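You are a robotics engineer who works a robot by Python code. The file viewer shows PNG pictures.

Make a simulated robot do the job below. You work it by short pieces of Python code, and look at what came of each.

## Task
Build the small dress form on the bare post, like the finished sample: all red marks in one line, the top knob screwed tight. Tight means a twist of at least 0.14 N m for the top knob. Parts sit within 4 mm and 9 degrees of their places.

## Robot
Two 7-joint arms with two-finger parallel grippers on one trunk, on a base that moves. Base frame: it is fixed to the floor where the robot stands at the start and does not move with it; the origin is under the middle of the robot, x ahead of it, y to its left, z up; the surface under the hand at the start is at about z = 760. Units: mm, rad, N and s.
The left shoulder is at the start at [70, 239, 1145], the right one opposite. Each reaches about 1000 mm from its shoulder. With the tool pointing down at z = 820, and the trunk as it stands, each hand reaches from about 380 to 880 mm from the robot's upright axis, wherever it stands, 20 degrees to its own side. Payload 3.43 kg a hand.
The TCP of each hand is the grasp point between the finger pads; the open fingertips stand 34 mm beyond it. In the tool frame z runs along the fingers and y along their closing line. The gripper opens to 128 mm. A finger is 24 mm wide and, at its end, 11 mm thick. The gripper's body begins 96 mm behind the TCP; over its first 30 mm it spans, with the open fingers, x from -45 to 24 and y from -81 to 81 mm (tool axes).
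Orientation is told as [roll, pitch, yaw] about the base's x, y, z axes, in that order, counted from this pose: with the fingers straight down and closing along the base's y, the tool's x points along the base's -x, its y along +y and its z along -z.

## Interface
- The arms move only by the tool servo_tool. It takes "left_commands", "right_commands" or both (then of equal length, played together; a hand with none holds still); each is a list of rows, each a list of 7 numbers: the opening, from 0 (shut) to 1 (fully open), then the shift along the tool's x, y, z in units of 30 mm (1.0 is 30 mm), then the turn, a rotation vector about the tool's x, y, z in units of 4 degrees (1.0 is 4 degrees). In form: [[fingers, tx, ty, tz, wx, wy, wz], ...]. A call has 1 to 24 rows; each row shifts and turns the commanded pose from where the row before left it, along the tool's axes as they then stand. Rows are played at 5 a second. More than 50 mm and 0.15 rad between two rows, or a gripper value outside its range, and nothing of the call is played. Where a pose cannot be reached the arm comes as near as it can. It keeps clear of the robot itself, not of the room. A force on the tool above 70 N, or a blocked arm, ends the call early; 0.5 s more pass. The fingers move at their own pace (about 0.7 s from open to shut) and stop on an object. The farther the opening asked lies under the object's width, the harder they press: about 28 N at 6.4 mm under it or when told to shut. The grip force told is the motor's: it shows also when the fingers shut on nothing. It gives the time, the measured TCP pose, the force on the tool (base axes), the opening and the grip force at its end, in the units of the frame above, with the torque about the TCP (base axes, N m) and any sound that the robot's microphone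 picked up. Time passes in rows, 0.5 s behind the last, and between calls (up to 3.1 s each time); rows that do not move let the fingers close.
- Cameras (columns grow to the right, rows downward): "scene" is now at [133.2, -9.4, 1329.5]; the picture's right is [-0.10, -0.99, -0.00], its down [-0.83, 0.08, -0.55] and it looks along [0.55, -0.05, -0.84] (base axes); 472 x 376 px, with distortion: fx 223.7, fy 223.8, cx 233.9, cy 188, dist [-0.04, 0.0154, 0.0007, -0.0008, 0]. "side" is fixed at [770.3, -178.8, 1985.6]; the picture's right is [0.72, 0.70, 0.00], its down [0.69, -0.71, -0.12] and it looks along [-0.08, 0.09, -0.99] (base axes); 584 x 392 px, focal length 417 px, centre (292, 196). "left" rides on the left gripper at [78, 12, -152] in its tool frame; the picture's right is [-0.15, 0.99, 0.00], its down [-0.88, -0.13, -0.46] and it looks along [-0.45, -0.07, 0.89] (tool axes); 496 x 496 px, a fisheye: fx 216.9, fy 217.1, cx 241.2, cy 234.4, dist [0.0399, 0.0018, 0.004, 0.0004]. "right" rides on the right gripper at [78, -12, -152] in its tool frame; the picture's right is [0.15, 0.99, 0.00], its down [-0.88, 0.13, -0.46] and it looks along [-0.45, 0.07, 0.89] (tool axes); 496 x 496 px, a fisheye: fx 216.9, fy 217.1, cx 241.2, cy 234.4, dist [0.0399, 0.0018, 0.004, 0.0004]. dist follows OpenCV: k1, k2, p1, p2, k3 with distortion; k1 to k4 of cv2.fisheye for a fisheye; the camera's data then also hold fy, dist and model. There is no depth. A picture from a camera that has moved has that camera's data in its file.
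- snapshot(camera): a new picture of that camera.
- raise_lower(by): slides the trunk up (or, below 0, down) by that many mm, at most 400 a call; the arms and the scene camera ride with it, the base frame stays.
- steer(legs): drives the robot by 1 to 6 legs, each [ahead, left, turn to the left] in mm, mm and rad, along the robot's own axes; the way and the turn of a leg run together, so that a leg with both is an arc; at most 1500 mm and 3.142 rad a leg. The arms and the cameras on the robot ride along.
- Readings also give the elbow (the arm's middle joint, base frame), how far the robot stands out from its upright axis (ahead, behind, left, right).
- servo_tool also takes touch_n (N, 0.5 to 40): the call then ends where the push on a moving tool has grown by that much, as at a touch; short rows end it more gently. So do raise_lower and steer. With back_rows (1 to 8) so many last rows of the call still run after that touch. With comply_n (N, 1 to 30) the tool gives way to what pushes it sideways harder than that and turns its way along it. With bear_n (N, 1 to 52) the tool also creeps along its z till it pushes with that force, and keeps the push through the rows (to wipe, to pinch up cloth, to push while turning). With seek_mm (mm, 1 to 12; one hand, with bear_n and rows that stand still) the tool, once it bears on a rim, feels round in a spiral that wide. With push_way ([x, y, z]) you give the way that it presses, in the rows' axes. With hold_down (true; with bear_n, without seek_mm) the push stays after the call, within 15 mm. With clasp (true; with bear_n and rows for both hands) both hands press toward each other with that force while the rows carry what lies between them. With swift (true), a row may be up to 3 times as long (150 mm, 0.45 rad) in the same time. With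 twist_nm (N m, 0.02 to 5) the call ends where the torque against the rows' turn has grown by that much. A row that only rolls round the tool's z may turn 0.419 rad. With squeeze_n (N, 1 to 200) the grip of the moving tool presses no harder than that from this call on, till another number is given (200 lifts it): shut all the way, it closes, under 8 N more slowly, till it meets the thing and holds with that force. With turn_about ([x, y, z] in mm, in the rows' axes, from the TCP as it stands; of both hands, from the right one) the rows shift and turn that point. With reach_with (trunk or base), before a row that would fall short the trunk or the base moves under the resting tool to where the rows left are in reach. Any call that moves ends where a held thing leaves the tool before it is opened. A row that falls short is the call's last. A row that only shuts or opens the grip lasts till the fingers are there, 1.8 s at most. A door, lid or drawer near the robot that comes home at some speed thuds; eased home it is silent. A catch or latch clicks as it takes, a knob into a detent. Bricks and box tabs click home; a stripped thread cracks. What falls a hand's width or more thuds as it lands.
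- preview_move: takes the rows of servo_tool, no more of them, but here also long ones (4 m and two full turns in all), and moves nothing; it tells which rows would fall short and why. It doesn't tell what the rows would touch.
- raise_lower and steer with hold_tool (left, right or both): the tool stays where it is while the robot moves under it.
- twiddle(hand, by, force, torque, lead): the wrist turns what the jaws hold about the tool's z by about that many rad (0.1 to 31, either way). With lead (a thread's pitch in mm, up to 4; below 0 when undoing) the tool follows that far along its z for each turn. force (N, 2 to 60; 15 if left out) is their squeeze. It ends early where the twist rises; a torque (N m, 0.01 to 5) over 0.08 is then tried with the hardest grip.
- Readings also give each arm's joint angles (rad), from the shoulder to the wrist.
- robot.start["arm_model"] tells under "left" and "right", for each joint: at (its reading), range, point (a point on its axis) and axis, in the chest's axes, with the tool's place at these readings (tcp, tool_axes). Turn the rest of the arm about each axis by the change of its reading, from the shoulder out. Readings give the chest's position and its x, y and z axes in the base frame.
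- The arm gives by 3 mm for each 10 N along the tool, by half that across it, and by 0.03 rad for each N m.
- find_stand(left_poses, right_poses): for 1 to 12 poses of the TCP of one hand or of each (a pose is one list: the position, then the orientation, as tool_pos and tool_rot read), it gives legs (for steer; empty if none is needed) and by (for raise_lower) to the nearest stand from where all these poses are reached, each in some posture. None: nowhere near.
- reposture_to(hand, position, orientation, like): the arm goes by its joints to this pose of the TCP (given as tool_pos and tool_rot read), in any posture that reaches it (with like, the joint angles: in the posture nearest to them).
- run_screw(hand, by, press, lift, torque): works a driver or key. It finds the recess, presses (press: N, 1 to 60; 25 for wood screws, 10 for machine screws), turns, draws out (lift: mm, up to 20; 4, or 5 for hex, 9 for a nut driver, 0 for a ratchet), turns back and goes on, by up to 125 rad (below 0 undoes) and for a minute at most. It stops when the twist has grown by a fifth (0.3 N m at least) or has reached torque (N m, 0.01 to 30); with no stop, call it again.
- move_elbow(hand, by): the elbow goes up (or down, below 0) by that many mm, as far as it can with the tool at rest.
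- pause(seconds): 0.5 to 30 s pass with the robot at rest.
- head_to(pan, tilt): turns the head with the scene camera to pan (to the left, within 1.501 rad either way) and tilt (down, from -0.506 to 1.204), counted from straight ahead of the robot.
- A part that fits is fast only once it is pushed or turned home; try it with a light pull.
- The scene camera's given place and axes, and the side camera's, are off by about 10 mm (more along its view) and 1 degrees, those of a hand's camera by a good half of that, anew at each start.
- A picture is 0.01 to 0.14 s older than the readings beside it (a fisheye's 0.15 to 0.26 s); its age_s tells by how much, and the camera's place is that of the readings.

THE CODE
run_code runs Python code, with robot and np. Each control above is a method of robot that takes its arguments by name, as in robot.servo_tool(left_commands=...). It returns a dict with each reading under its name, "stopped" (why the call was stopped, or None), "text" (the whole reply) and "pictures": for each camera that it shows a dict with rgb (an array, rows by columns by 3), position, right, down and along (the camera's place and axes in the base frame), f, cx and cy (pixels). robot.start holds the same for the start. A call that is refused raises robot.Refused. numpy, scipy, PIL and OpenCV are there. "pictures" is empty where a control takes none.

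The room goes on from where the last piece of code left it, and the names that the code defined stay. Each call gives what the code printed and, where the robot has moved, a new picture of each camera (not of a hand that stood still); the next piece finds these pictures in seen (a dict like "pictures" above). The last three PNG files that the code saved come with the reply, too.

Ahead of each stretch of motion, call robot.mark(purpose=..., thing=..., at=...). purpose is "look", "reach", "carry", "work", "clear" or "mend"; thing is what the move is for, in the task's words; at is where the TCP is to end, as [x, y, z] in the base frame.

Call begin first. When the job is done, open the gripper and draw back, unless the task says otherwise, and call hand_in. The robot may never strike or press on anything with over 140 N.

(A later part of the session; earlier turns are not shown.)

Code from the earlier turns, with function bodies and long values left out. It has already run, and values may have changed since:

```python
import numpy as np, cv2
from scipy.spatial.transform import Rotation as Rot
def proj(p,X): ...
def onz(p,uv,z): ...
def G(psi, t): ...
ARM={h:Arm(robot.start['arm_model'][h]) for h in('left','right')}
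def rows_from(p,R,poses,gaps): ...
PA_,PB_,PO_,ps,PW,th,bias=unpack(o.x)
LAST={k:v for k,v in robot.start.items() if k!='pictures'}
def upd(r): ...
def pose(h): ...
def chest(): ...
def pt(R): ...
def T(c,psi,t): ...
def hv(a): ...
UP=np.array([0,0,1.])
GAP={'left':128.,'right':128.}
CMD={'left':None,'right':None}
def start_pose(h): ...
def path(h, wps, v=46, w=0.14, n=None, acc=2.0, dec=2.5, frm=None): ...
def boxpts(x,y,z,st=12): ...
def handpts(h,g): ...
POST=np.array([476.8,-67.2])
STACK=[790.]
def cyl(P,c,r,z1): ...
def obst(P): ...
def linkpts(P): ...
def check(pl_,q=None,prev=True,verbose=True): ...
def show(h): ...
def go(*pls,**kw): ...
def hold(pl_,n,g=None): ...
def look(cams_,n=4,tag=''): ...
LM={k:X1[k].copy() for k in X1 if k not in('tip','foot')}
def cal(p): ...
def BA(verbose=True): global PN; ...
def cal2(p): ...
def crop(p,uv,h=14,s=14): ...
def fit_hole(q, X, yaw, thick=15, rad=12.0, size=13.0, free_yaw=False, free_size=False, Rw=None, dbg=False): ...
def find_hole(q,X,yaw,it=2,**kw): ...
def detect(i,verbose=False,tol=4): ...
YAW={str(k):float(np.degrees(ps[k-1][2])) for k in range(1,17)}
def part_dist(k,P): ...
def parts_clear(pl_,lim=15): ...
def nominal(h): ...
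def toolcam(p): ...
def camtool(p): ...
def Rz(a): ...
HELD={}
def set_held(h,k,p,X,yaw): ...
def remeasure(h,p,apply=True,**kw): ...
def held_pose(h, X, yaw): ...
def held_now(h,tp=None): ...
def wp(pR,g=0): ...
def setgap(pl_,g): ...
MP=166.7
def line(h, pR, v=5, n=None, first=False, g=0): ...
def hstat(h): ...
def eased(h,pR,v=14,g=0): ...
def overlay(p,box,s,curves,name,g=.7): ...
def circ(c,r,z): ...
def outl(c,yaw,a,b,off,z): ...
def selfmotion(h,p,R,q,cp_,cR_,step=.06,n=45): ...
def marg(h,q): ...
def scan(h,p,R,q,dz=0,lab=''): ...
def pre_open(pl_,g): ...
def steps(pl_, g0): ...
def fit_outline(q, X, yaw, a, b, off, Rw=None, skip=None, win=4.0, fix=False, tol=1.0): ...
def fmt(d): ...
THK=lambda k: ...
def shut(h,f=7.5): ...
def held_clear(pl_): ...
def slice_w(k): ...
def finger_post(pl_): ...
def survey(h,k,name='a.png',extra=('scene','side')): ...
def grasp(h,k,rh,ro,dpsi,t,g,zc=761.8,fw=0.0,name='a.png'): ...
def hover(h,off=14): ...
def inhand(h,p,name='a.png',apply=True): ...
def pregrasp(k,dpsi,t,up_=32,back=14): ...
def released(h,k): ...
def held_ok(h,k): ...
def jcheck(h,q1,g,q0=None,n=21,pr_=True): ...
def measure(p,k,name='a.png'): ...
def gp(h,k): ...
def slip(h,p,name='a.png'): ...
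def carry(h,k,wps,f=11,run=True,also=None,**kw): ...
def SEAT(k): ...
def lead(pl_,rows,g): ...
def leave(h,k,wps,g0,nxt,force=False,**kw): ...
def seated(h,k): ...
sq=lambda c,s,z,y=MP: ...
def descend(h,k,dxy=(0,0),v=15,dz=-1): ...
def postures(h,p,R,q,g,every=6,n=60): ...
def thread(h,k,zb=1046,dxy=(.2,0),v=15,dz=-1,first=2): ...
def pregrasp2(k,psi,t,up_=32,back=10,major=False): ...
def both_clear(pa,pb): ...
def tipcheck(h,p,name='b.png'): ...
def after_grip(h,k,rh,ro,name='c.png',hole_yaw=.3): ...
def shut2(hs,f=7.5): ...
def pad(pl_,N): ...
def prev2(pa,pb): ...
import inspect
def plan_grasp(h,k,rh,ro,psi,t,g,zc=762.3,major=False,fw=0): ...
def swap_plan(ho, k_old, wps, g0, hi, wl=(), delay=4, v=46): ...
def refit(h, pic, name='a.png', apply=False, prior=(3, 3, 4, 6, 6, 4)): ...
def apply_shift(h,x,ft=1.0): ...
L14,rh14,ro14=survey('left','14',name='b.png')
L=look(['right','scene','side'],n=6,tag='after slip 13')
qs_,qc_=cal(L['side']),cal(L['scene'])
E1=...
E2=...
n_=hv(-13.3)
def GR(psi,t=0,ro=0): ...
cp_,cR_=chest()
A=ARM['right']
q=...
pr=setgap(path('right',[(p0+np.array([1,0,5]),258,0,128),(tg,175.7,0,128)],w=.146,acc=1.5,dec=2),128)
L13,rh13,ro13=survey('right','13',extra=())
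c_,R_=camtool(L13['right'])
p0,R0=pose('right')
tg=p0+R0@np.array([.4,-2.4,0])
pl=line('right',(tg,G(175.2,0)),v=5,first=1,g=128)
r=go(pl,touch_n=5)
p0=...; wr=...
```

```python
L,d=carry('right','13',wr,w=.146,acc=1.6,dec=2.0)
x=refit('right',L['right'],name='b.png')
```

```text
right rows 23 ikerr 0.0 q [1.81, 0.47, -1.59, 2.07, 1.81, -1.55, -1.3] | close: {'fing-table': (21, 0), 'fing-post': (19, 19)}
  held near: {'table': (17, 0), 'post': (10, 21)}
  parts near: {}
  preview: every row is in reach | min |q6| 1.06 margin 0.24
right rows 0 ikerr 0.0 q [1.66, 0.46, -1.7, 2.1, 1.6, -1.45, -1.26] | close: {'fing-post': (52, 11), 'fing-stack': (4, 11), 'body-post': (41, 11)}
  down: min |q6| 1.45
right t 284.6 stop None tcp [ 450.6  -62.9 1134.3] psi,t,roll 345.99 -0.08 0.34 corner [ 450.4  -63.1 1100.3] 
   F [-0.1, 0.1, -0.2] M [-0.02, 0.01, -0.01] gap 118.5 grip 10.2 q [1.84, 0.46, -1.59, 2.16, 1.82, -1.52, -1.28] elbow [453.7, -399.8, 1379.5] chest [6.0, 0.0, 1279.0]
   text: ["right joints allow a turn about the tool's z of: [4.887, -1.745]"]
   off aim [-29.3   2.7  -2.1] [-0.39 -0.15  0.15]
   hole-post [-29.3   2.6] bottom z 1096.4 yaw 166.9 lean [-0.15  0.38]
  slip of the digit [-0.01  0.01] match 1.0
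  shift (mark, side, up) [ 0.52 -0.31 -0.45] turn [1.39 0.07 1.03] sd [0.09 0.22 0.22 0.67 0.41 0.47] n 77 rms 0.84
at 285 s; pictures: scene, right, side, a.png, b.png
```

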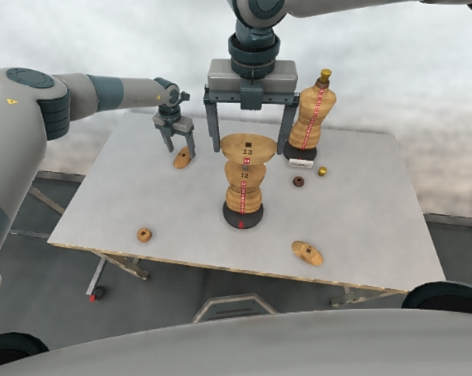

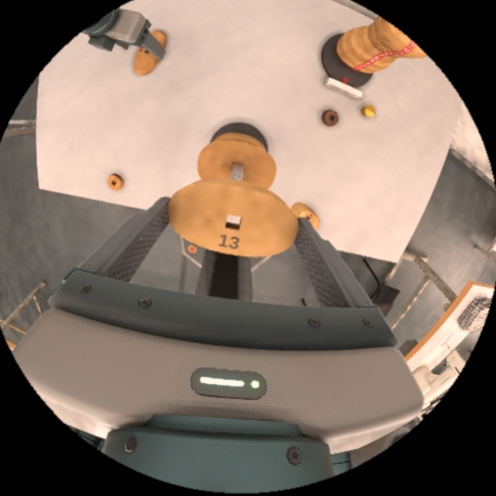

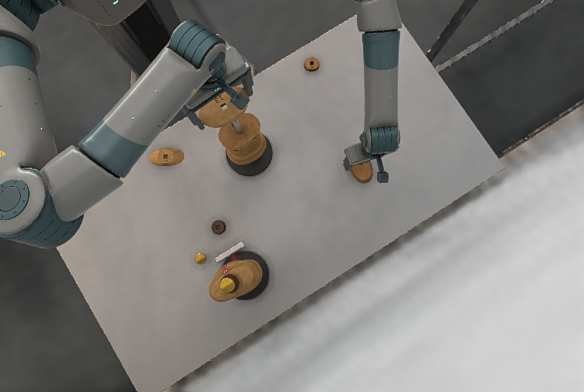

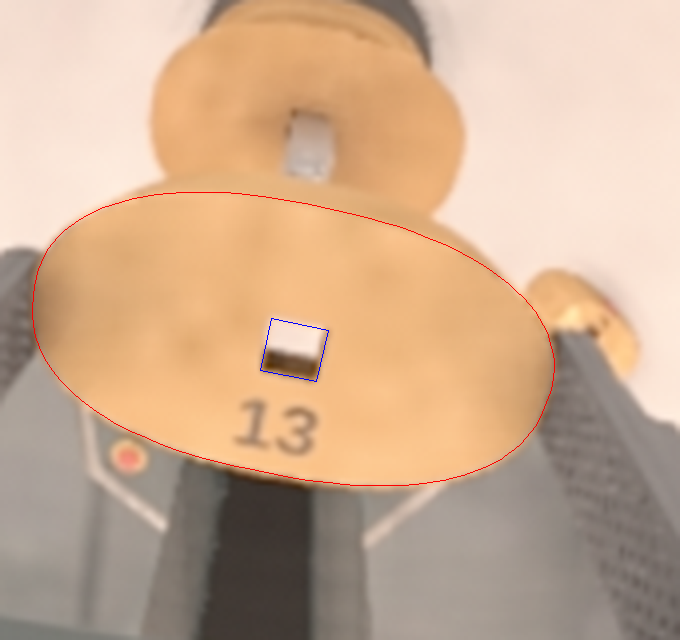

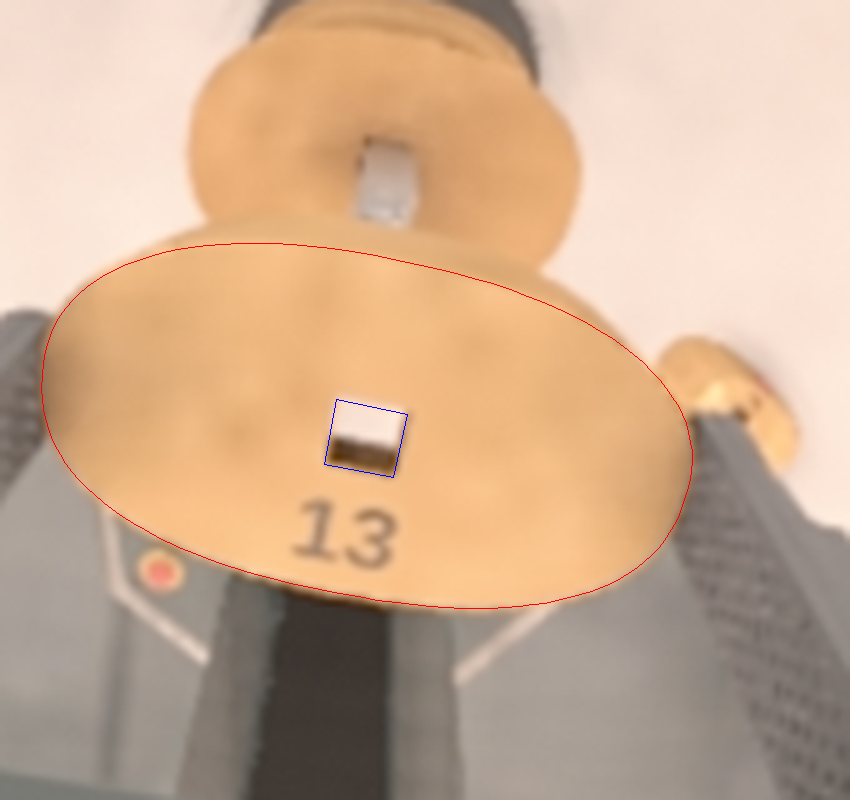

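```python
print(LAST['text'] if 'text' in LAST else LAST.keys())
L2=look(['right'],n=2,tag='hover 13b'); print(camtool(L['right'])[0].round(1),camtool(L2['right'])[0].round(1),pose('right')[0])
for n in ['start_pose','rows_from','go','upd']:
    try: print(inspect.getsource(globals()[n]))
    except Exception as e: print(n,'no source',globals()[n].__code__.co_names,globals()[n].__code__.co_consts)
```

```text
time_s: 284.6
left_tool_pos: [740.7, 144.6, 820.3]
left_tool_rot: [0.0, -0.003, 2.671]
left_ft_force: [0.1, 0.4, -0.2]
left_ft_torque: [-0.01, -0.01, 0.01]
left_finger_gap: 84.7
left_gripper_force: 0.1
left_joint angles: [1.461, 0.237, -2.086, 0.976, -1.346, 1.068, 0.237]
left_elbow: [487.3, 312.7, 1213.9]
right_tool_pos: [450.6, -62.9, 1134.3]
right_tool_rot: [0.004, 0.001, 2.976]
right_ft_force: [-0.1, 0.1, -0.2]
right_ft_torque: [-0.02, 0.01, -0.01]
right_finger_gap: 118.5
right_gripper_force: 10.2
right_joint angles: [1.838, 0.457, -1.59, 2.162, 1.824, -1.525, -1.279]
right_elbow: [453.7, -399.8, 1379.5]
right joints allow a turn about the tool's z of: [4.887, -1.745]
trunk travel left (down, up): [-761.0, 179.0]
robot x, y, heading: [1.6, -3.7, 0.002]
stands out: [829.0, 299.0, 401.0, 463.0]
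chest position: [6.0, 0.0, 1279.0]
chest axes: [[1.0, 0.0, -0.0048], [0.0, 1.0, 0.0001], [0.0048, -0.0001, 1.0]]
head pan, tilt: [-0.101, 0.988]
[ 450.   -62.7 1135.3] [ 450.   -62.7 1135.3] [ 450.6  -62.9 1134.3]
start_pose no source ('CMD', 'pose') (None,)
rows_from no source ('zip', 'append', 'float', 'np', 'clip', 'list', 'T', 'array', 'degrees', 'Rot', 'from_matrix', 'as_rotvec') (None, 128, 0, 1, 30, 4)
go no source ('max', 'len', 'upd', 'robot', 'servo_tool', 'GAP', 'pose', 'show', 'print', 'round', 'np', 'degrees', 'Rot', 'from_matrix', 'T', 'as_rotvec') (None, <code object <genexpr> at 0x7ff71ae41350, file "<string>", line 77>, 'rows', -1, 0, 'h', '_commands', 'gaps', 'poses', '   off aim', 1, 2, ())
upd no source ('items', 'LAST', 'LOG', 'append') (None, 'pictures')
at 285 s; pictures: none, as the robot has not moved
```

```python
print(CMD.keys(), start_pose('right')[0])
pl=eased('right',hover('right',12),v=14); print(len(pl['rows']))
r=go(pl); hstat('right')
```

```text
dict_keys(['left', 'right']) [ 450.6  -62.9 1134.3]
5
right t 286.0 stop None tcp [ 480.   -64.8 1134.5] psi,t,roll 345.99 0.29 0.08 corner [ 480.5  -65.  1100.5] 
   F [0.4, -0.6, -0.1] M [-0.01, 0.0, 0.01] gap 118.5 grip 10.8 q [1.82, 0.46, -1.59, 2.08, 1.81, -1.54, -1.37] elbow [454.8, -401.2, 1376.4] chest [6.2, 0.1, 1279.0]
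   text: ["right joints allow a turn about the tool's z of: [4.887, -1.571]"]
   off aim [0.1 0.8 0.1] [-0.04  0.14  0.15]
   hole-post [0.  0.8] bottom z 1096.6 yaw 166.9 lean [0.14 0.04]
at 286 s; pictures: scene, right, side
```

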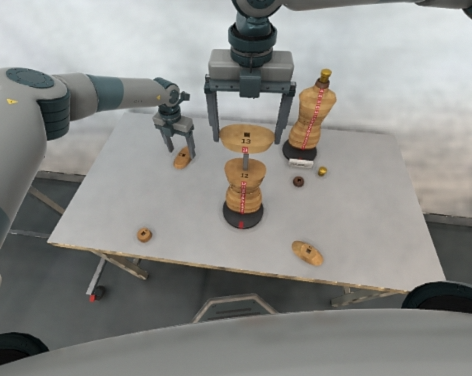

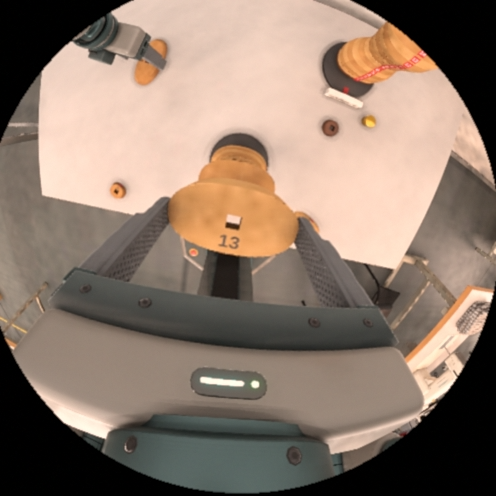

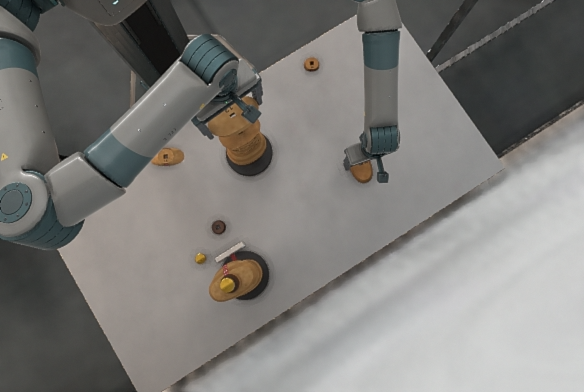

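```python
robot.mark(purpose='carry',thing='slice 13',at=[float(v) for v in held_pose('right',np.r_[POST,SEAT('13')+15],MP)[0]])
ok=thread('right','13',dxy=(.2,.2),dz=-5); print(ok)
L=look(['right'],tag='seat 13'); slip('right',L['right'],name='a.png'); print(LAST['right_ft_force'],LAST['right_gripper_force'])
```

```text
right t 288.9 stop None tcp [ 478.3  -64.6 1084. ] psi,t,roll 345.99 0.23 0.08 corner [ 478.7  -64.7 1050. ] 
   F [-0.2, 0.2, -0.3] M [0.02, 0.02, 0.01] gap 118.5 grip 10.2 q [1.74, 0.47, -1.64, 2.11, 1.7, -1.5, -1.34] elbow [460.3, -404.4, 1342.4] chest [6.2, 0.1, 1279.0]
   text: ["right joints allow a turn about the tool's z of: [4.363, -1.571]"]
   off aim [-1.8  0.8  0.1] [-0.05  0.08  0.15]
   hole-post [-1.7  1. ] bottom z 1046.1 yaw 166.9 lean [0.08 0.05]
right t 290.5 stop None tcp [ 479.6  -64.3 1032.8] psi,t,roll 345.47 0.06 0.12 corner [479.7 -64.4 998.8] 
   F [-3.1, -0.2, 9.8] M [-0.07, 0.05, 0.0] gap 118.5 grip 10.6 q [1.65, 0.46, -1.69, 2.11, 1.59, -1.46, -1.32] elbow [466.0, -402.4, 1308.0] chest [5.2, -0.5, 1278.6]
   text: ["right joints allow a turn about the tool's z of: [4.363, -1.571]"]
   off aim [-0.5  1.1  3.9] [-0.13 -0.08 -0.36]
   hole-post [-0.3  1.3] bottom z 994.9 yaw 166.3 lean [-0.08  0.13]
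True
  slip of the digit [ 0.13 -0.56] match 0.58
[-3.1, -0.2, 9.8] 10.6
at 291 s; pictures: scene, right, side, a.png
```

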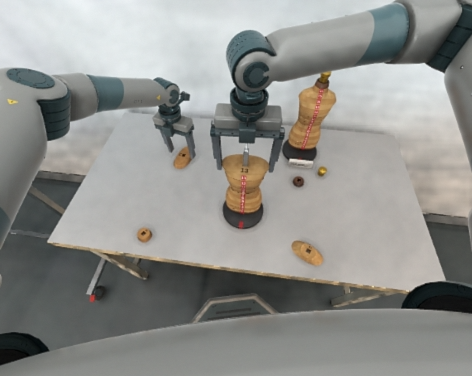

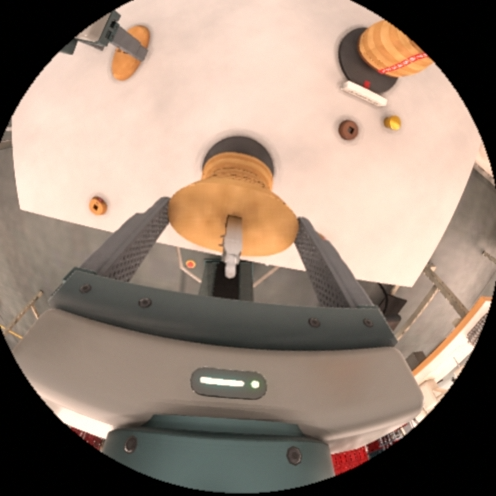

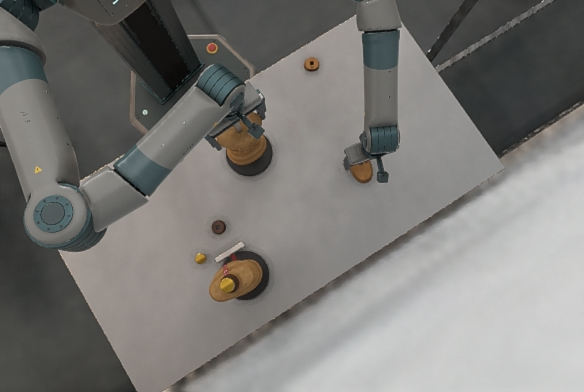

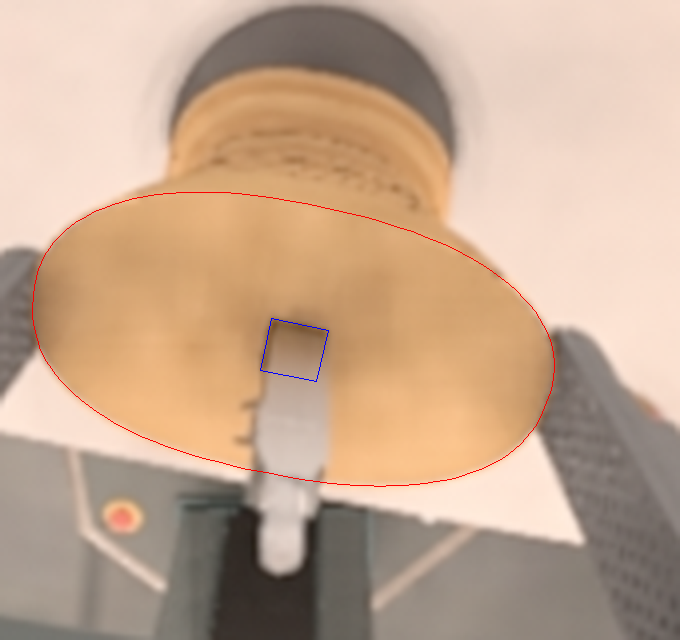

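```python
n_=hv(-13.3); m_=hv(76.7)
def lean(psi,ro,hd,t=0):
    # hand with camera heading psi whose top leans by ro toward heading hd
    return Rot.from_rotvec(np.cross([0,0,1.],hv(hd))*np.radians(ro)).as_matrix()@G(psi,t)
def tipframe(c,R): return np.asarray(c,float)-R[:,2]*34
cp_,cR_=chest()
for dz in (0,60,110):
    print('dz',dz); A=ARM['left']; q=np.array(LAST['left_joint angles']); c=cp_+UP*dz
    for lab,p,R in [('14',(740,142,765),G(331,0)),('edge560',n_*560+m_*646+UP*760,lean(346.7,9,76.7)),('edge500',n_*500+m_*646+UP*760,lean(346.7,9,76.7)),('mid',(560,200,1080),lean(400,9,130)),('hover',(480,-65,1098),lean(436.7,9,166.7)),('seat',(480,-65,1012),lean(436.7,9,166.7))]:
        q,e=A.ik(tipframe(p,R),R,q,c,cR_,it=80); print('  L',lab,np.round(p,0),round(e,3),q.round(2),round(marg('left',q),2))
    A=ARM['right']; q=np.array([1.24,0.89,-2.15,2.41,0.76,-1.23,-2.25])
    for lab,p,R in [('15',(312,-247,765),G(408.3,0))]+[('edge%d'%s,n_*300+m_*s+UP*762,lean(436.7,16,166.7)) for s in(-120,-168,-230,-300)]+[('mid',(400,-200,1080),lean(340,16,70)),('hover',(480,-65,1098),lean(256.7,16,346.7)),('seat',(480,-65,1027),lean(256.7,16,346.7))]:
        q,e=A.ik(tipframe(p,R),R,q,c,cR_,it=80); print('  R',lab,np.round(p,0),round(e,3),q.round(2),round(marg('right',q),2))
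print([j['range'] for j in robot.start['arm_model']['left']['joints']] if 'joints' in robot.start['arm_model']['left'] else robot.start['arm_model']['left'].keys())
```

```text
dz 0
  L 14 [740 142 765] 0.0 [ 1.41  0.21 -2.08  0.9  -1.34  1.05  0.16] 0.49
  L edge560 [694. 500. 760.] 0.0 [ 1.31  0.7  -1.96  0.68 -1.08  1.13 -0.37] 0.61
  L edge500 [635. 514. 760.] 0.0 [ 1.37  0.88 -2.02  1.02 -1.16  1.02 -0.23] 0.55
  L mid [ 560  200 1080] 0.0 [ 2.06  0.77 -2.04  2.03 -1.35  1.17  1.85] 0.49
  L hover [ 480  -65 1098] 0.0 [ 2.35 -0.01 -2.17  1.98 -1.08  0.82  2.95] 0.06
  L seat [ 480  -65 1012] 0.0 [ 2.38 -0.23 -2.43  2.01 -1.04  0.46  2.95] 0.05
  R 15 [ 312 -247  765] 0.0 [ 1.24  0.9  -2.15  2.42  0.77 -1.23 -2.25] 0.1
  R edge-120 [ 264. -186.  762.] 0.093 [ 1.24  0.32 -2.55  2.49  0.4  -1.57 -1.96] 0.02
  R edge-168 [ 253. -233.  762.] 0.144 [ 1.18  0.54 -2.55  2.49  0.26 -1.54 -2.13] 0.02
  R edge-230 [ 239. -293.  762.] 0.161 [ 1.13  0.88 -2.55  2.49  0.05 -1.38 -2.38] 0.02
  R edge-300 [ 223. -361.  762.] 0.108 [ 1.14  1.24 -2.55  2.49 -0.08 -1.16 -2.61] 0.02
  R mid [ 400 -200 1080] 0.0 [ 1.97  0.61 -1.85  2.32  1.9  -1.58 -1.17] 0.2
  R hover [ 480  -65 1098] 0.0 [ 2.    0.44 -1.93  1.87  2.19 -1.32 -0.1 ] 0.63
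  R seat [ 480  -65 1027] 0.0 [ 1.91  0.42 -2.    1.89  2.08 -1.22 -0.08] 0.57
dz 60
  L 14 [740 142 765] 0.0 [ 1.29  0.14 -2.07  0.71 -1.34  1.02  0.06] 0.5
  L edge560 [694. 500. 760.] 0.0 [ 1.15  0.53 -1.87  0.29 -1.02  1.16 -0.57] 0.26
  L edge500 [635. 514. 760.] 0.0 [ 1.23  0.8  -1.96  0.85 -1.13  0.98 -0.33] 0.6
  L mid [ 560  200 1080] 0.0 [ 1.95  0.77 -2.07  2.04 -1.47  1.11  1.9 ] 0.47
  L hover [ 480  -65 1098] 0.0 [ 2.37 -0.15 -2.34  2.01 -1.08  0.59  2.97] 0.03
  L seat [ 480  -65 1012] 0.034 [ 2.33 -0.38 -2.55  1.98 -1.03  0.33  2.98] 0.02
  R 15 [ 312 -247  765] 0.0 [ 1.14  0.85 -2.17  2.28  0.67 -1.15 -2.26] 0.23
  R edge-120 [ 264. -186.  762.] 0.0 [ 0.98  0.55 -2.33  2.41  0.23 -1.61 -2.27] 0.11
  R edge-168 [ 253. -233.  762.] 0.0 [ 1.    0.67 -2.42  2.44  0.13 -1.55 -2.29] 0.08
  R edge-230 [ 239. -293.  762.] 0.0 [ 1.04  0.84 -2.53  2.45 -0.01 -1.43 -2.33] 0.03
  R edge-300 [ 223. -361.  762.] 0.0 [ 1.03  1.1  -2.54  2.41 -0.13 -1.24 -2.48] 0.02
  R mid [ 400 -200 1080] 0.0 [ 1.59  0.64 -1.6   2.33  1.7  -1.8  -1.09] 0.18
  R hover [ 480  -65 1098] 0.0 [ 1.62  0.48 -1.58  1.89  1.89 -1.55  0.06] 0.46
  R seat [ 480  -65 1027] 0.0 [ 1.52  0.48 -1.64  1.88  1.77 -1.48  0.04] 0.53
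dz 110
  L 14 [740 142 765] 0.0 [ 1.16  0.03 -2.03  0.4  -1.3   1.02 -0.12] 0.36
  L edge560 [694. 500. 760.] 0.104 [ 1.08  0.55 -1.84  0.35 -1.02  1.08 -0.56] 0.32
  L edge500 [635. 514. 760.] 0.0 [ 1.11  0.7  -1.9   0.63 -1.08  0.98 -0.45] 0.6
  L mid [ 560  200 1080] 0.0 [ 1.87  0.76 -2.1   2.04 -1.58  1.05  1.94] 0.47
  L hover [ 480  -65 1098] 0.041 [ 1.15  0.11 -1.2   1.99 -2.02  1.99  2.98] 0.02
  L seat [ 480  -65 1012] 0.0 [ 1.04  0.14 -1.31  1.97 -2.18  1.89  2.97] 0.04
  R 15 [ 312 -247  765] 0.0 [ 1.06  0.81 -2.18  2.15  0.62 -1.08 -2.26] 0.36
  R edge-120 [ 264. -186.  762.] 0.0 [ 0.91  0.54 -2.34  2.26  0.18 -1.51 -2.29] 0.23
  R edge-168 [ 253. -233.  762.] 0.0 [ 0.93  0.65 -2.41  2.29  0.09 -1.45 -2.3 ] 0.16
  R edge-230 [ 239. -293.  762.] 0.0 [ 0.95  0.8  -2.5   2.3  -0.03 -1.35 -2.32] 0.07
  R edge-300 [ 223. -361.  762.] 0.0 [ 0.97  1.   -2.55  2.27 -0.16 -1.2  -2.38] 0.02
  R mid [ 400 -200 1080] 0.0 [ 1.49  0.64 -1.64  2.32  1.57 -1.78 -1.09] 0.19
  R hover [ 480  -65 1098] 0.0 [ 1.48  0.48 -1.54  1.89  1.77 -1.57  0.07] 0.44
  R seat [ 480  -65 1027] 0.0 [ 1.38  0.48 -1.6   1.85  1.66 -1.49  0.03] 0.51
dict_keys(['at', 'range', 'point', 'axis', 'slides', 'tcp', 'tool_axes'])
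at 291 s; pictures: none, as the robot has not moved
```

```python
A=ARM['left']; print(robot.start['arm_model']['left']['range'])
for ro in (0,6):
  for t in (-15,-8,0,8,15,25):
    q=np.array(LAST['left_joint angles']); out=[]
    for lab,p,R in [('edge540',n_*540+m_*646+UP*760,lean(346.7,ro,76.7,t)),('mid',(560,200,1080),lean(400,ro,130,t)),('hover',(480,-65,1098),lean(436.7,ro,166.7,t)),('seat',(480,-65,1012),lean(436.7,ro,166.7,t))]:
        q,e=A.ik(tipframe(p,R),R,q,cp_,cR_,it=80)
        if lab!='mid': out.append((lab,round(e,3),q.round(2).tolist()))
    print(ro,t,out)
```

```text
[[-1.15192, 2.96706], [-0.40143, 2.56563], [-2.56563, 2.56563], [0.03491, 2.51327], [-2.86234, 2.86234], [-2.00713, 2.00713], [-3.00197, 3.00197]]
0 -15 [('edge540', np.float64(0.0), [1.45, 0.94, -2.17, 1.27, -1.45, 0.63, 0.09]), ('hover', np.float64(0.0), [2.05, -0.05, -1.87, 1.74, -1.17, 1.47, 2.98]), ('seat', np.float64(0.0), [2.07, -0.16, -2.12, 1.76, -1.15, 1.19, 2.98])]
0 -8 [('edge540', np.float64(0.0), [1.44, 0.87, -2.14, 1.16, -1.36, 0.79, 0.02]), ('hover', np.float64(0.0), [2.11, 0.01, -1.93, 1.79, -1.11, 1.29, 2.93]), ('seat', np.float64(0.0), [2.04, -0.06, -2.09, 1.82, -1.19, 1.11, 2.98])]
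0 0 [('edge540', np.float64(0.0), [1.42, 0.78, -2.12, 1.0, -1.28, 0.97, -0.07]), ('hover', np.float64(0.0), [2.16, 0.07, -2.0, 1.85, -1.05, 1.11, 2.86]), ('seat', np.float64(0.0), [2.05, 0.02, -2.11, 1.88, -1.19, 0.97, 2.94])]
0 8 [('edge540', np.float64(0.0), [1.38, 0.66, -2.1, 0.78, -1.22, 1.15, -0.17]), ('hover', np.float64(0.0), [2.18, 0.14, -2.05, 1.9, -1.0, 0.95, 2.78]), ('seat', np.float64(0.0), [2.08, 0.08, -2.17, 1.92, -1.14, 0.79, 2.87])]
0 15 [('edge540', np.float64(0.0), [1.31, 0.51, -2.09, 0.45, -1.16, 1.34, -0.32]), ('hover', np.float64(0.0), [2.18, 0.2, -2.09, 1.94, -0.95, 0.82, 2.71]), ('seat', np.float64(0.0), [2.09, 0.14, -2.22, 1.96, -1.1, 0.65, 2.78])]
0 25 [('edge540', np.float64(0.156), [1.21, 0.32, -2.13, 0.05, -1.09, 1.58, -0.49]), ('hover', np.float64(0.864), [1.65, -0.38, -2.55, 0.05, -0.08, 1.99, 1.76]), ('seat', np.float64(0.856), [1.5, -0.38, -2.55, 0.05, -0.15, 1.99, 1.7])]
6 -15 [('edge540', np.float64(0.0), [1.38, 0.95, -2.05, 1.18, -1.25, 0.69, -0.13]), ('hover', np.float64(0.0), [2.27, -0.13, -2.08, 1.83, -1.07, 1.17, 2.98]), ('seat', np.float64(0.0), [2.31, -0.32, -2.33, 1.85, -0.99, 0.85, 2.96])]
6 -8 [('edge540', np.float64(0.0), [1.38, 0.88, -2.04, 1.06, -1.21, 0.85, -0.17]), ('hover', np.float64(0.0), [2.26, -0.05, -2.07, 1.88, -1.09, 1.08, 2.97]), ('seat', np.float64(0.0), [2.3, -0.24, -2.33, 1.91, -1.03, 0.74, 2.96])]
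6 0 [('edge540', np.float64(0.0), [1.37, 0.77, -2.03, 0.88, -1.16, 1.04, -0.23]), ('hover', np.float64(0.0), [2.19, 0.07, -2.01, 1.94, -1.17, 1.04, 2.98]), ('seat', np.float64(0.0), [2.26, -0.12, -2.31, 1.97, -1.13, 0.66, 2.98])]
6 8 [('edge540', np.float64(0.0), [1.33, 0.64, -2.03, 0.62, -1.11, 1.23, -0.34]), ('hover', np.float64(0.0), [2.2, 0.15, -2.05, 1.99, -1.15, 0.88, 2.92]), ('seat', np.float64(0.0), [2.23, -0.02, -2.32, 2.01, -1.19, 0.56, 2.96])]
6 15 [('edge540', np.float64(0.04), [1.28, 0.5, -2.08, 0.35, -1.04, 1.4, -0.45]), ('hover', np.float64(0.0), [2.28, 0.17, -2.18, 2.02, -1.02, 0.66, 2.78]), ('seat', np.float64(0.0), [2.2, 0.06, -2.34, 2.05, -1.21, 0.45, 2.91])]
6 25 [('edge540', np.float64(0.212), [1.21, 0.35, -2.08, 0.05, -1.04, 1.62, -0.56]), ('hover', np.float64(0.928), [1.67, -0.38, -2.55, 0.05, -0.09, 1.99, 1.72]), ('seat', np.float64(0.932), [1.52, -0.38, -2.55, 0.05, -0.16, 1.99, 1.66])]
at 291 s; pictures: none, as the robot has not moved
```

```python
from scipy.interpolate import PchipInterpolator, CubicSpline
def dec3(R):
    z=-R[:,2]; ax=np.cross([0,0,1.],z); s=np.linalg.norm(ax); rv=ax/s*np.arctan2(s,z[2]) if s>1e-9 else ax
    R0=Rot.from_rotvec(rv).as_matrix().T@R; return np.degrees(np.arctan2(R0[1,0],R0[0,0])),rv[:2]
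def com3(psi,rv): return Rot.from_rotvec(np.r_[rv,0]).as_matrix()@G(psi,0)
def path2(h,wps,v=44,w=.13,acc=2.,dec=2.5,frm=None,g0=None):
    # wps: (tcp, R, gap); headings go the short way from one to the next
    p0,R0=frm or start_pose(h); K=[]; last=None
    for p,R,g in [(p0,R0,GAP[h] if g0 is None else g0)]+list(wps):
        ps,rv=dec3(R)
        if last is not None: ps=last+(ps-last+180)%360-180
        last=ps; K.append(np.r_[p,ps,rv,g])
    K=np.array(K); D=np.diff(K,axis=0)
    s=np.r_[0,np.cumsum(np.maximum(np.linalg.norm(D[:,:3],axis=1)/v,np.hypot(np.radians(D[:,3]),np.linalg.norm(D[:,4:6],axis=1))/w)+1e-3)]
    F=PchipInterpolator(s,K); u=np.linspace(0,s[-1],600); Z=F(u); dZ=np.diff(Z,axis=0)
    c=np.r_[0,np.cumsum(np.maximum(np.linalg.norm(dZ[:,:3],axis=1)/v,np.hypot(np.radians(dZ[:,3]),np.linalg.norm(dZ[:,4:6],axis=1))/w)+1e-9)]
    N=1
    while True:
        k=np.arange(N)+.5; vel=np.minimum(1,np.minimum((k+.3)/acc,(N-k+.2)/dec))
        if vel.sum()>=c[-1]: break
        N+=1
    Z=F(np.interp(np.cumsum(vel)/vel.sum()*c[-1],c,u)); poses=[(z[:3],com3(z[3],z[4:6])) for z in Z]; gs=[float(z[6]) for z in Z]
    return dict(h=h,poses=poses,gaps=gs,rows=rows_from(p0,R0,poses,gs))
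def long_preview(h,seq):
    p0,R0=start_pose(h); rows=rows_from(p0,R0,seq,[60]*len(seq)); return robot.preview_move(**{h+'_commands':rows})['text']
print(np.allclose(com3(*dec3(lean(50,9,20,5))),lean(50,9,20,5)))
for ro in (6,9,12):
    seq=[(tipframe(p,R),R) for p,R in [((740,142,765),G(331,0)),(n_*540+m_*646+UP*765,G(346.7,0)),(n_*540+m_*646+UP*760,lean(346.7,ro,76.7)),((640,400,900),lean(360,ro,90)),((560,200,1080),lean(400,ro,130)),((500,0,1100),lean(430,ro,160)),((480,-65,1098),lean(436.7,ro,166.7)),((480,-65,1070),lean(436.7,ro,166.7)),((480,-65,1040),lean(436.7,ro,166.7)),((480,-65,1010),lean(436.7,ro,166.7))]]
    print(ro,long_preview('left',seq))
```

```text
True
6 left hand would fall short: row 6, 7, 8, 9, 10 (row 6: the arm would meet the other arm; short by 37.0 mm and 0.087 rad; the last pose is in reach with the trunk moved by -300.0 mm; with reach_with the robot looks for a place from which the rows are in reach)
9 left hand would fall short: row 6, 7, 8, 9, 10 (row 6: the arm would meet the other arm; short by 37.0 mm and 0.087 rad; the last pose is in reach with the trunk moved by -300.0 mm; with reach_with the robot looks for a place from which the rows are in reach)
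12 left hand would fall short: row 6, 7, 8, 9, 10 (row 6: the arm would meet the other arm; short by 37.0 mm and 0.087 rad; the last pose is in reach with the trunk moved by -350.0 mm; with reach_with the robot looks for a place from which the rows are in reach)
at 291 s; pictures: scene, side
```

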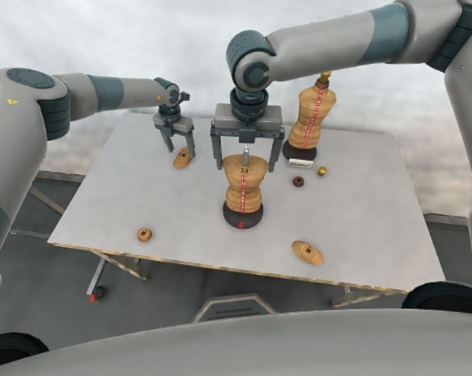

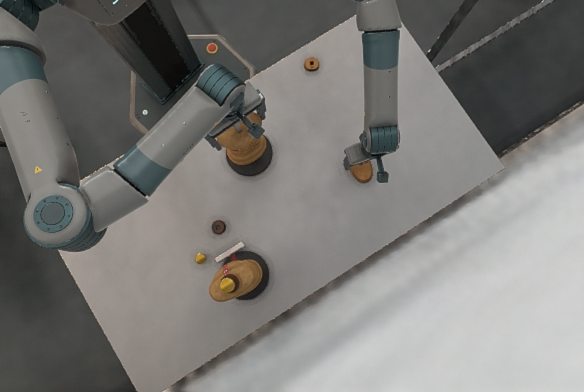

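```python
p0=pose('right')[0]; STACK[0]=SEAT('13')+15; GAP['right']=128; Hs=HELD.pop('right',None)
wps=[(p0+np.array([-3,1,26]),346,0,128),(np.array([425,-58,1066.]),348,0,128),(np.array([420,-180,1045.]),368,0,100),(np.array([395,-250,890.]),397,0,76),(np.array([335,-249,826.]),408.3,0,76)]
pr=path('right',wps); steps(pr,128); pre_open(pr,128); qs=np.array(check(pr,prev=True)); parts_clear(pr); finger_post(pr); print(qs[:,3].round(2),len(pr['rows']))
L14=look(['left'],n=6,tag='pre 14b'); q=cal(L14['left'])
rh14=find_hole(q,rh14['X'],62,thick=15,rad=11.5,size=12.6,free_yaw=True,it=3); print(fmt(rh14), camtool(L14['left'])[0].round(1), pose('left')[0])
o14=lambda X,y:[(outl(X[:2],y,PA_[14],PB_[14],PO_[14],X[2]),(255,0,0)),(outl(X[:2],y,PA_[13],PB_[13],PO_[13],X[2]-15),(0,0,255))]
overlay(q,(160,125,330,265),6,o14(rh14['X'],62.5),'a.png')
```

```text
right rows 14 ikerr 0.0001 q [1.24, 0.94, -2.01, 2.42, 0.88, -1.29, -2.36] | close: {'fing-post': (36, 4), 'fing-stack': (5, 0), 'body-post': (40, 0), 'cam-stack': (46, 10), 'fing-table': (30, 13)}
  preview: every row is in reach
  parts near: {}
[(40, 5), (55, 7), (58, 20), (54, 19), (36, 14), (48, 6), (77, 31), (93, 55), (97, 78), (94, 72), (93, 46), (102, 52)]
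[2.1  2.1  2.19 2.28 2.33 2.37 2.39 2.41 2.4  2.39 2.37 2.39 2.41 2.42] 14
{'X': [739.43, 140.9, 773.38], 'yaw': 62.45, 'size': 12.6, 'sig': 0.66, 'rel': 0.04, 'n': 447} [739.8 143.3 819.4] [740.1 144.9 820.4]
at 291 s; pictures: scene, side, a.png
```

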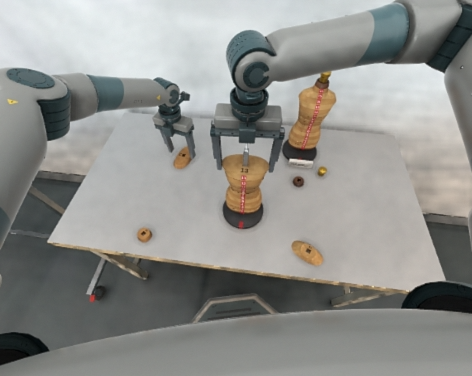

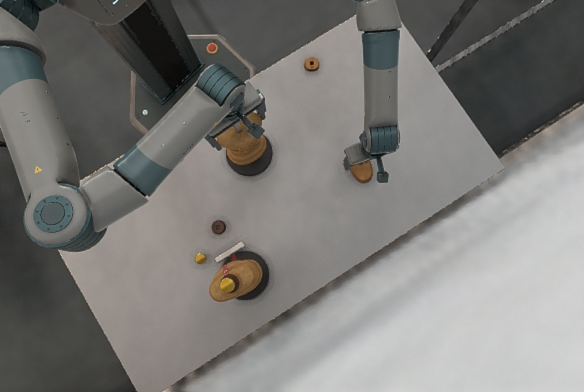

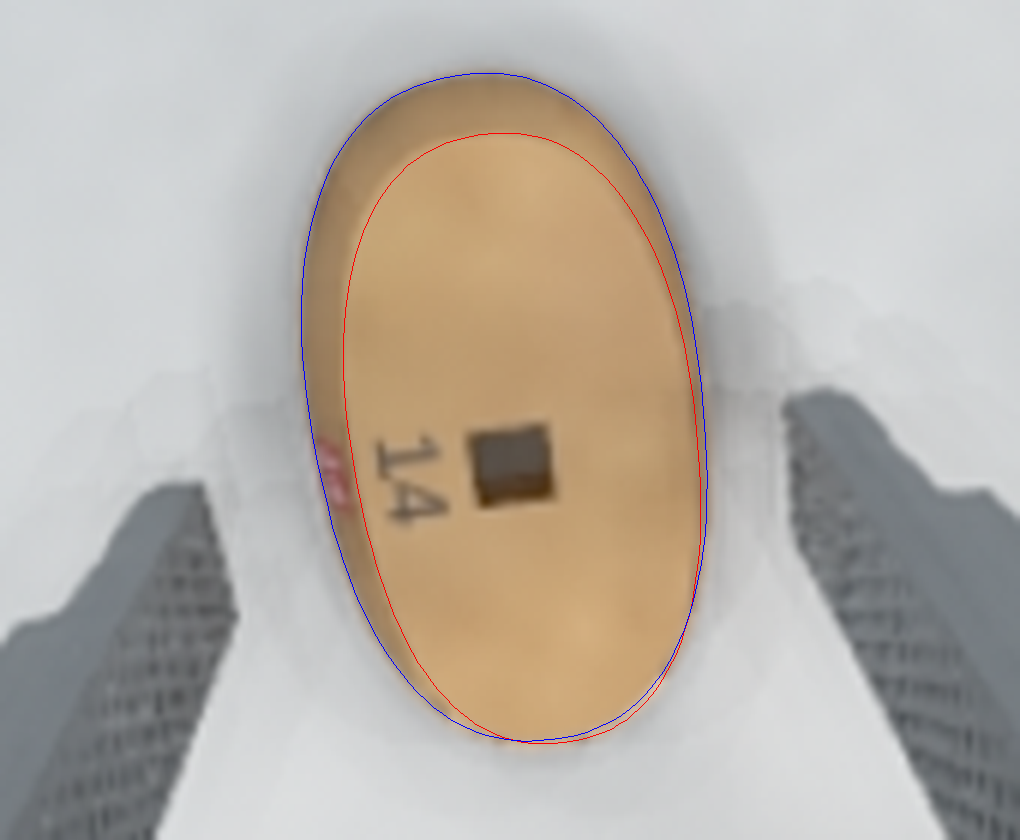

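```python
wps=[(p0+np.array([-3,1,28]),346,0,128),(np.array([422,-58,1072.]),348,0,128),(np.array([418,-185,1058.]),368,0,100),(np.array([395,-250,890.]),397,0,76),(np.array([335,-249,826.]),408.3,0,76)]
pr=path('right',wps); steps(pr,128); pre_open(pr,128); check(pr,prev=False); finger_post(pr)
cen=rh14['X']+hv(62.5)*-.6+np.array([.2,.8,0]); cen[2]=765
pl=setgap(path('left',[(T(cen,332.5,0),332.5,0,84.7)],v=10),84.7); lead(pl,[[84.7/128,0,0,0,0,0,0]]*(len(pr['rows'])-len(pl['rows'])),84.7)
if prev2(pr,pl):
    released('right','13')
    robot.mark(purpose='reach',thing='slices 14 and 15',at=[float(v) for v in T(cen,332.5,0)])
    r=go(pr,pl)
    L=look(['right','scene','side'],n=6,tag='pre 15'); L15=L; q=cal(L['right'])
    rh15=find_hole(q,LM['15'],YAW['15'],thick=15,rad=11.5,size=12.6,free_yaw=True,it=3); print(fmt(rh15),LM['15'],camtool(L['right'])[0].round(1))
    ob=lambda i,X,y:[(outl(X[:2],y,PA_[i],PB_[i],PO_[i],X[2]),(255,0,0)),(outl(X[:2],y,PA_[i-1],PB_[i-1],PO_[i-1],X[2]-15),(0,0,255))]
    uv=proj(q,rh15['X'])[0].astype(int); overlay(q,(uv[0]-80,uv[1]-70,uv[0]+80,uv[1]+70),6,ob(15,rh15['X'],YAW['15']),'a.png')
    for ro in (6,9):
        seq=[(tipframe(p,R),R) for p,R in [(n_*540+m_*646+UP*765,G(346.7,0)),(n_*540+m_*646+UP*760,lean(346.7,ro,76.7)),((640,400,900),lean(360,ro,90)),((560,200,1080),lean(400,ro,130)),((500,0,1100),lean(430,ro,160)),((480,-65,1098),lean(436.7,ro,166.7)),((480,-65,1070),lean(436.7,ro,166.7)),((480,-65,1040),lean(436.7,ro,166.7)),((480,-65,1010),lean(436.7,ro,166.7))]]
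        print(ro,long_preview('left',seq))
```

```text
right rows 14 ikerr 0.0001 q [1.23, 0.94, -2.0, 2.42, 0.88, -1.29, -2.36] | close: {'fing-post': (38, 4), 'fing-stack': (5, 0), 'body-post': (40, 0), 'cam-stack': (47, 10), 'fing-table': (30, 13)}
[(40, 5), (55, 8), (57, 25), (57, 27), (38, 22), (51, 18), (82, 36), (98, 59), (101, 81), (95, 77), (93, 47), (101, 51)]
  preview both: every row is in reach
right t 295.1 stop None tcp [ 352.6 -261.8  820.7] psi,t,roll 48.45 -0.11 0.11 corner [ 352.5 -262.   786.7] 
   F [0.0, 0.2, 0.1] M [0.01, 0.01, 0.02] gap 76.2 grip 0.0 q [1.24, 0.97, -1.99, 2.38, 0.91, -1.26, -2.5] elbow [321.5, -577.2, 1178.1] chest [4.5, -0.6, 1276.6]
   text: ["left joints allow a turn about the tool's z of: [3.142, -2.793]", "right joints allow a turn about the tool's z of: [6.109, -0.698]"]
   off aim [ 17.6 -12.8  -5.3] [ 0.02 -0.15  0.15]
left t 295.1 stop None tcp [739.7 140.1 798.1] psi,t,roll 332.58 0.08 -0.11 corner [739.9 140.1 764.1] 
   F [-0.3, -0.6, 0.9] M [-0.01, -0.01, 0.01] gap 84.7 grip 0.0 q [1.43, 0.22, -2.09, 0.94, -1.35, 1.04, 0.3] elbow [490.2, 302.8, 1201.4] chest [4.5, -0.6, 1276.6]
   text: ["left joints allow a turn about the tool's z of: [3.142, -2.793]", "right joints allow a turn about the tool's z of: [6.109, -0.698]"]
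   off aim [ 0.3 -1.1 -0.9] [0.13 0.02 0.08]
{'X': [309.73, -245.63, 773.25], 'yaw': -42.64, 'size': 12.6, 'sig': 0.87, 'rel': 0.48, 'n': 368} [ 312.22456813 -246.78938679  773.25056643] [ 352.1 -260.7  819.3]
6 every row is in reach
9 every row is in reach
at 295 s; pictures: scene, right, left, side, a.png
```

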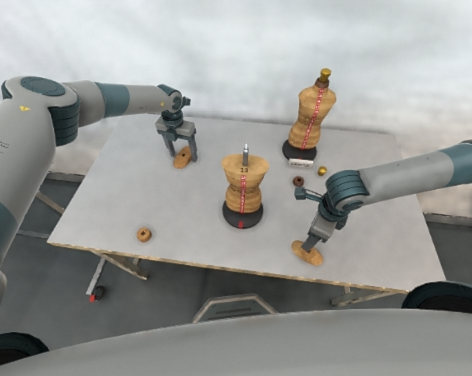

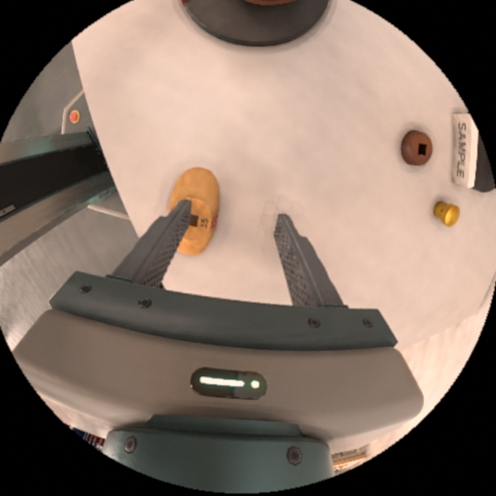

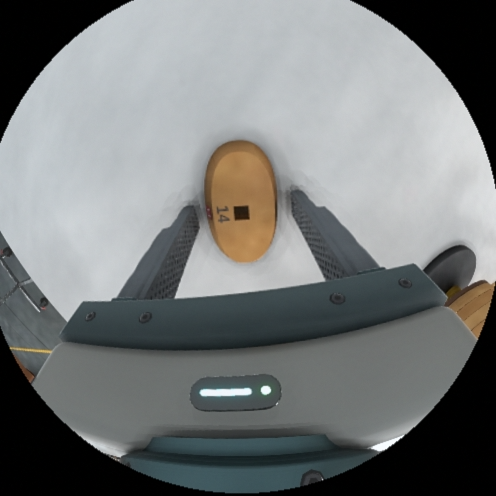

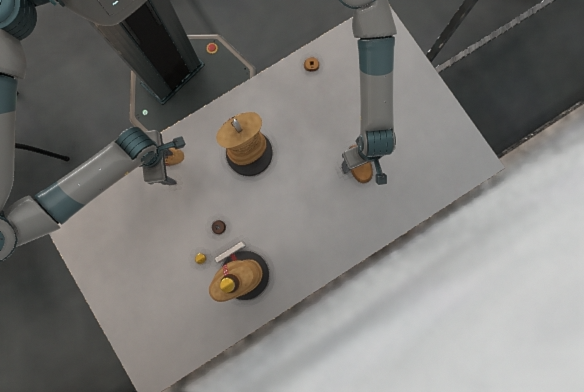

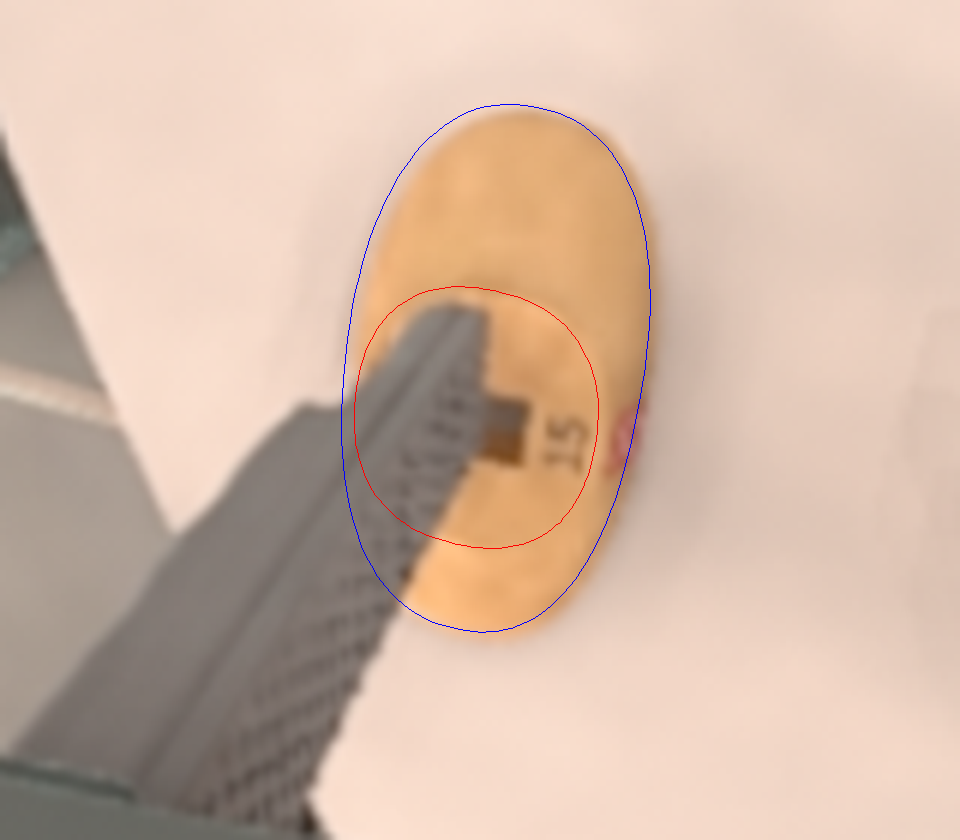

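```python
p,R=pr['poses'][0]; p=p.copy()
for i,r_ in enumerate(pr['rows']):
    r_=np.array(r_); p=p+R@r_[1:4]*30; R=R@Rot.from_rotvec(np.radians(r_[4:7]*4)).as_matrix()
    print(i,r_.round(2),p.round(1),(p-pr['poses'][i][0]).round(2),round(np.linalg.norm(r_[1:4])*30,1),round(np.radians(np.linalg.norm(r_[4:7])*4),3))
print(r['text']); print(r['stopped'])
print(CMD)
```

```text
0 [1. 0. 0. 0. 0. 0. 0.] [ 479.6  -64.3 1032.8] [0. 0. 0.] 0.0 0.0
1 [ 1.   -0.04 -0.   -0.6   0.    0.01 -0.06] [ 478.6  -63.9 1050.7] [0. 0. 0.] 18.0 0.004
2 [ 1.   -1.01  0.13 -0.61  0.    0.   -0.27] [ 448.2  -60.3 1069. ] [0. 0. 0.] 35.7 0.019
3 [ 1.   -0.8   0.64 -0.07  0.    0.   -1.05] [ 420.5  -73.5 1071. ] [0. 0. 0.] 30.8 0.073
4 [ 0.9   0.21  1.48  0.12  0.    0.   -1.52] [ 419.6 -118.4 1067.5] [0. 0. 0.] 45.0 0.106
5 [ 0.83  0.05  1.49  0.17  0.    0.   -1.62] [ 418.9 -163.  1062.5] [0. 0. 0.] 45.0 0.113
6 [ 0.75 -0.14  1.1   0.4   0.    0.   -1.95] [ 416.8 -196.3 1050.4] [ 0. -0.  0.] 35.5 0.136
7 [ 0.69 -0.27  0.72  1.2   0.    0.   -1.87] [ 413.3 -219.2 1014.4] [ 0. -0.  0.] 42.8 0.131
8 [ 0.64 -0.3   0.45  1.4   0.    0.   -1.56] [ 409.  -234.9  972.5] [ 0. -0.  0.] 44.9 0.109
9 [ 0.59 -0.33  0.24  1.44  0.    0.   -1.49] [ 403.2 -245.6  929.3] [ 0. -0.  0.] 44.9 0.104
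10 [ 0.59 -0.35 -0.04  1.45  0.    0.   -1.68] [ 393.5 -250.   885.7] [ 0. -0.  0.] 44.8 0.117
11 [ 0.59 -0.73 -0.57  1.16  0.    0.   -1.54] [ 365.8 -249.8  850.8] [ 0. -0.  0.] 44.6 0.107
12 [ 0.59 -0.52 -0.53  0.61  0.    0.   -0.81] [ 343.5 -249.3  832.6] [ 0. -0.  0.] 28.8 0.056
13 [ 0.59 -0.19 -0.22  0.22  0.    0.   -0.29] [ 335. -249.  826.] [ 0. -0.  0.] 10.8 0.02
time_s: 295.1
left_tool_pos: [739.7, 140.1, 798.1]
left_tool_rot: [-0.004, -0.001, 2.742]
left_ft_force: [-0.3, -0.6, 0.9]
left_ft_torque: [-0.01, -0.01, 0.01]
left_finger_gap: 84.7
left_gripper_force: 0.0
left_joint angles: [1.428, 0.218, -2.091, 0.937, -1.353, 1.045, 0.297]
left_elbow: [490.2, 302.8, 1201.4]
right_tool_pos: [352.6, -261.8, 820.7]
right_tool_rot: [0.0, 0.002, -2.217]
right_ft_force: [0.0, 0.2, 0.1]
right_ft_torque: [0.01, 0.01, 0.02]
right_finger_gap: 76.2
right_gripper_force: 0.0
right_joint angles: [1.241, 0.969, -1.99, 2.382, 0.911, -1.264, -2.505]
right_elbow: [321.5, -577.2, 1178.1]
left joints allow a turn about the tool's z of: [3.142, -2.793]
right joints allow a turn about the tool's z of: [6.109, -0.698]
trunk travel left (down, up): [-758.0, 182.0]
robot x, y, heading: [1.6, -3.7, 0.002]
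stands out: [830.0, 299.0, 391.0, 655.0]
chest position: [4.5, -0.6, 1276.6]
chest axes: [[1.0, 0.0, -0.0042], [0.0, 1.0, 0.001], [0.0042, -0.001, 1.0]]
head pan, tilt: [-0.101, 0.988]
None
{'left': None, 'right': None}
at 295 s; pictures: none, as the robot has not moved
```

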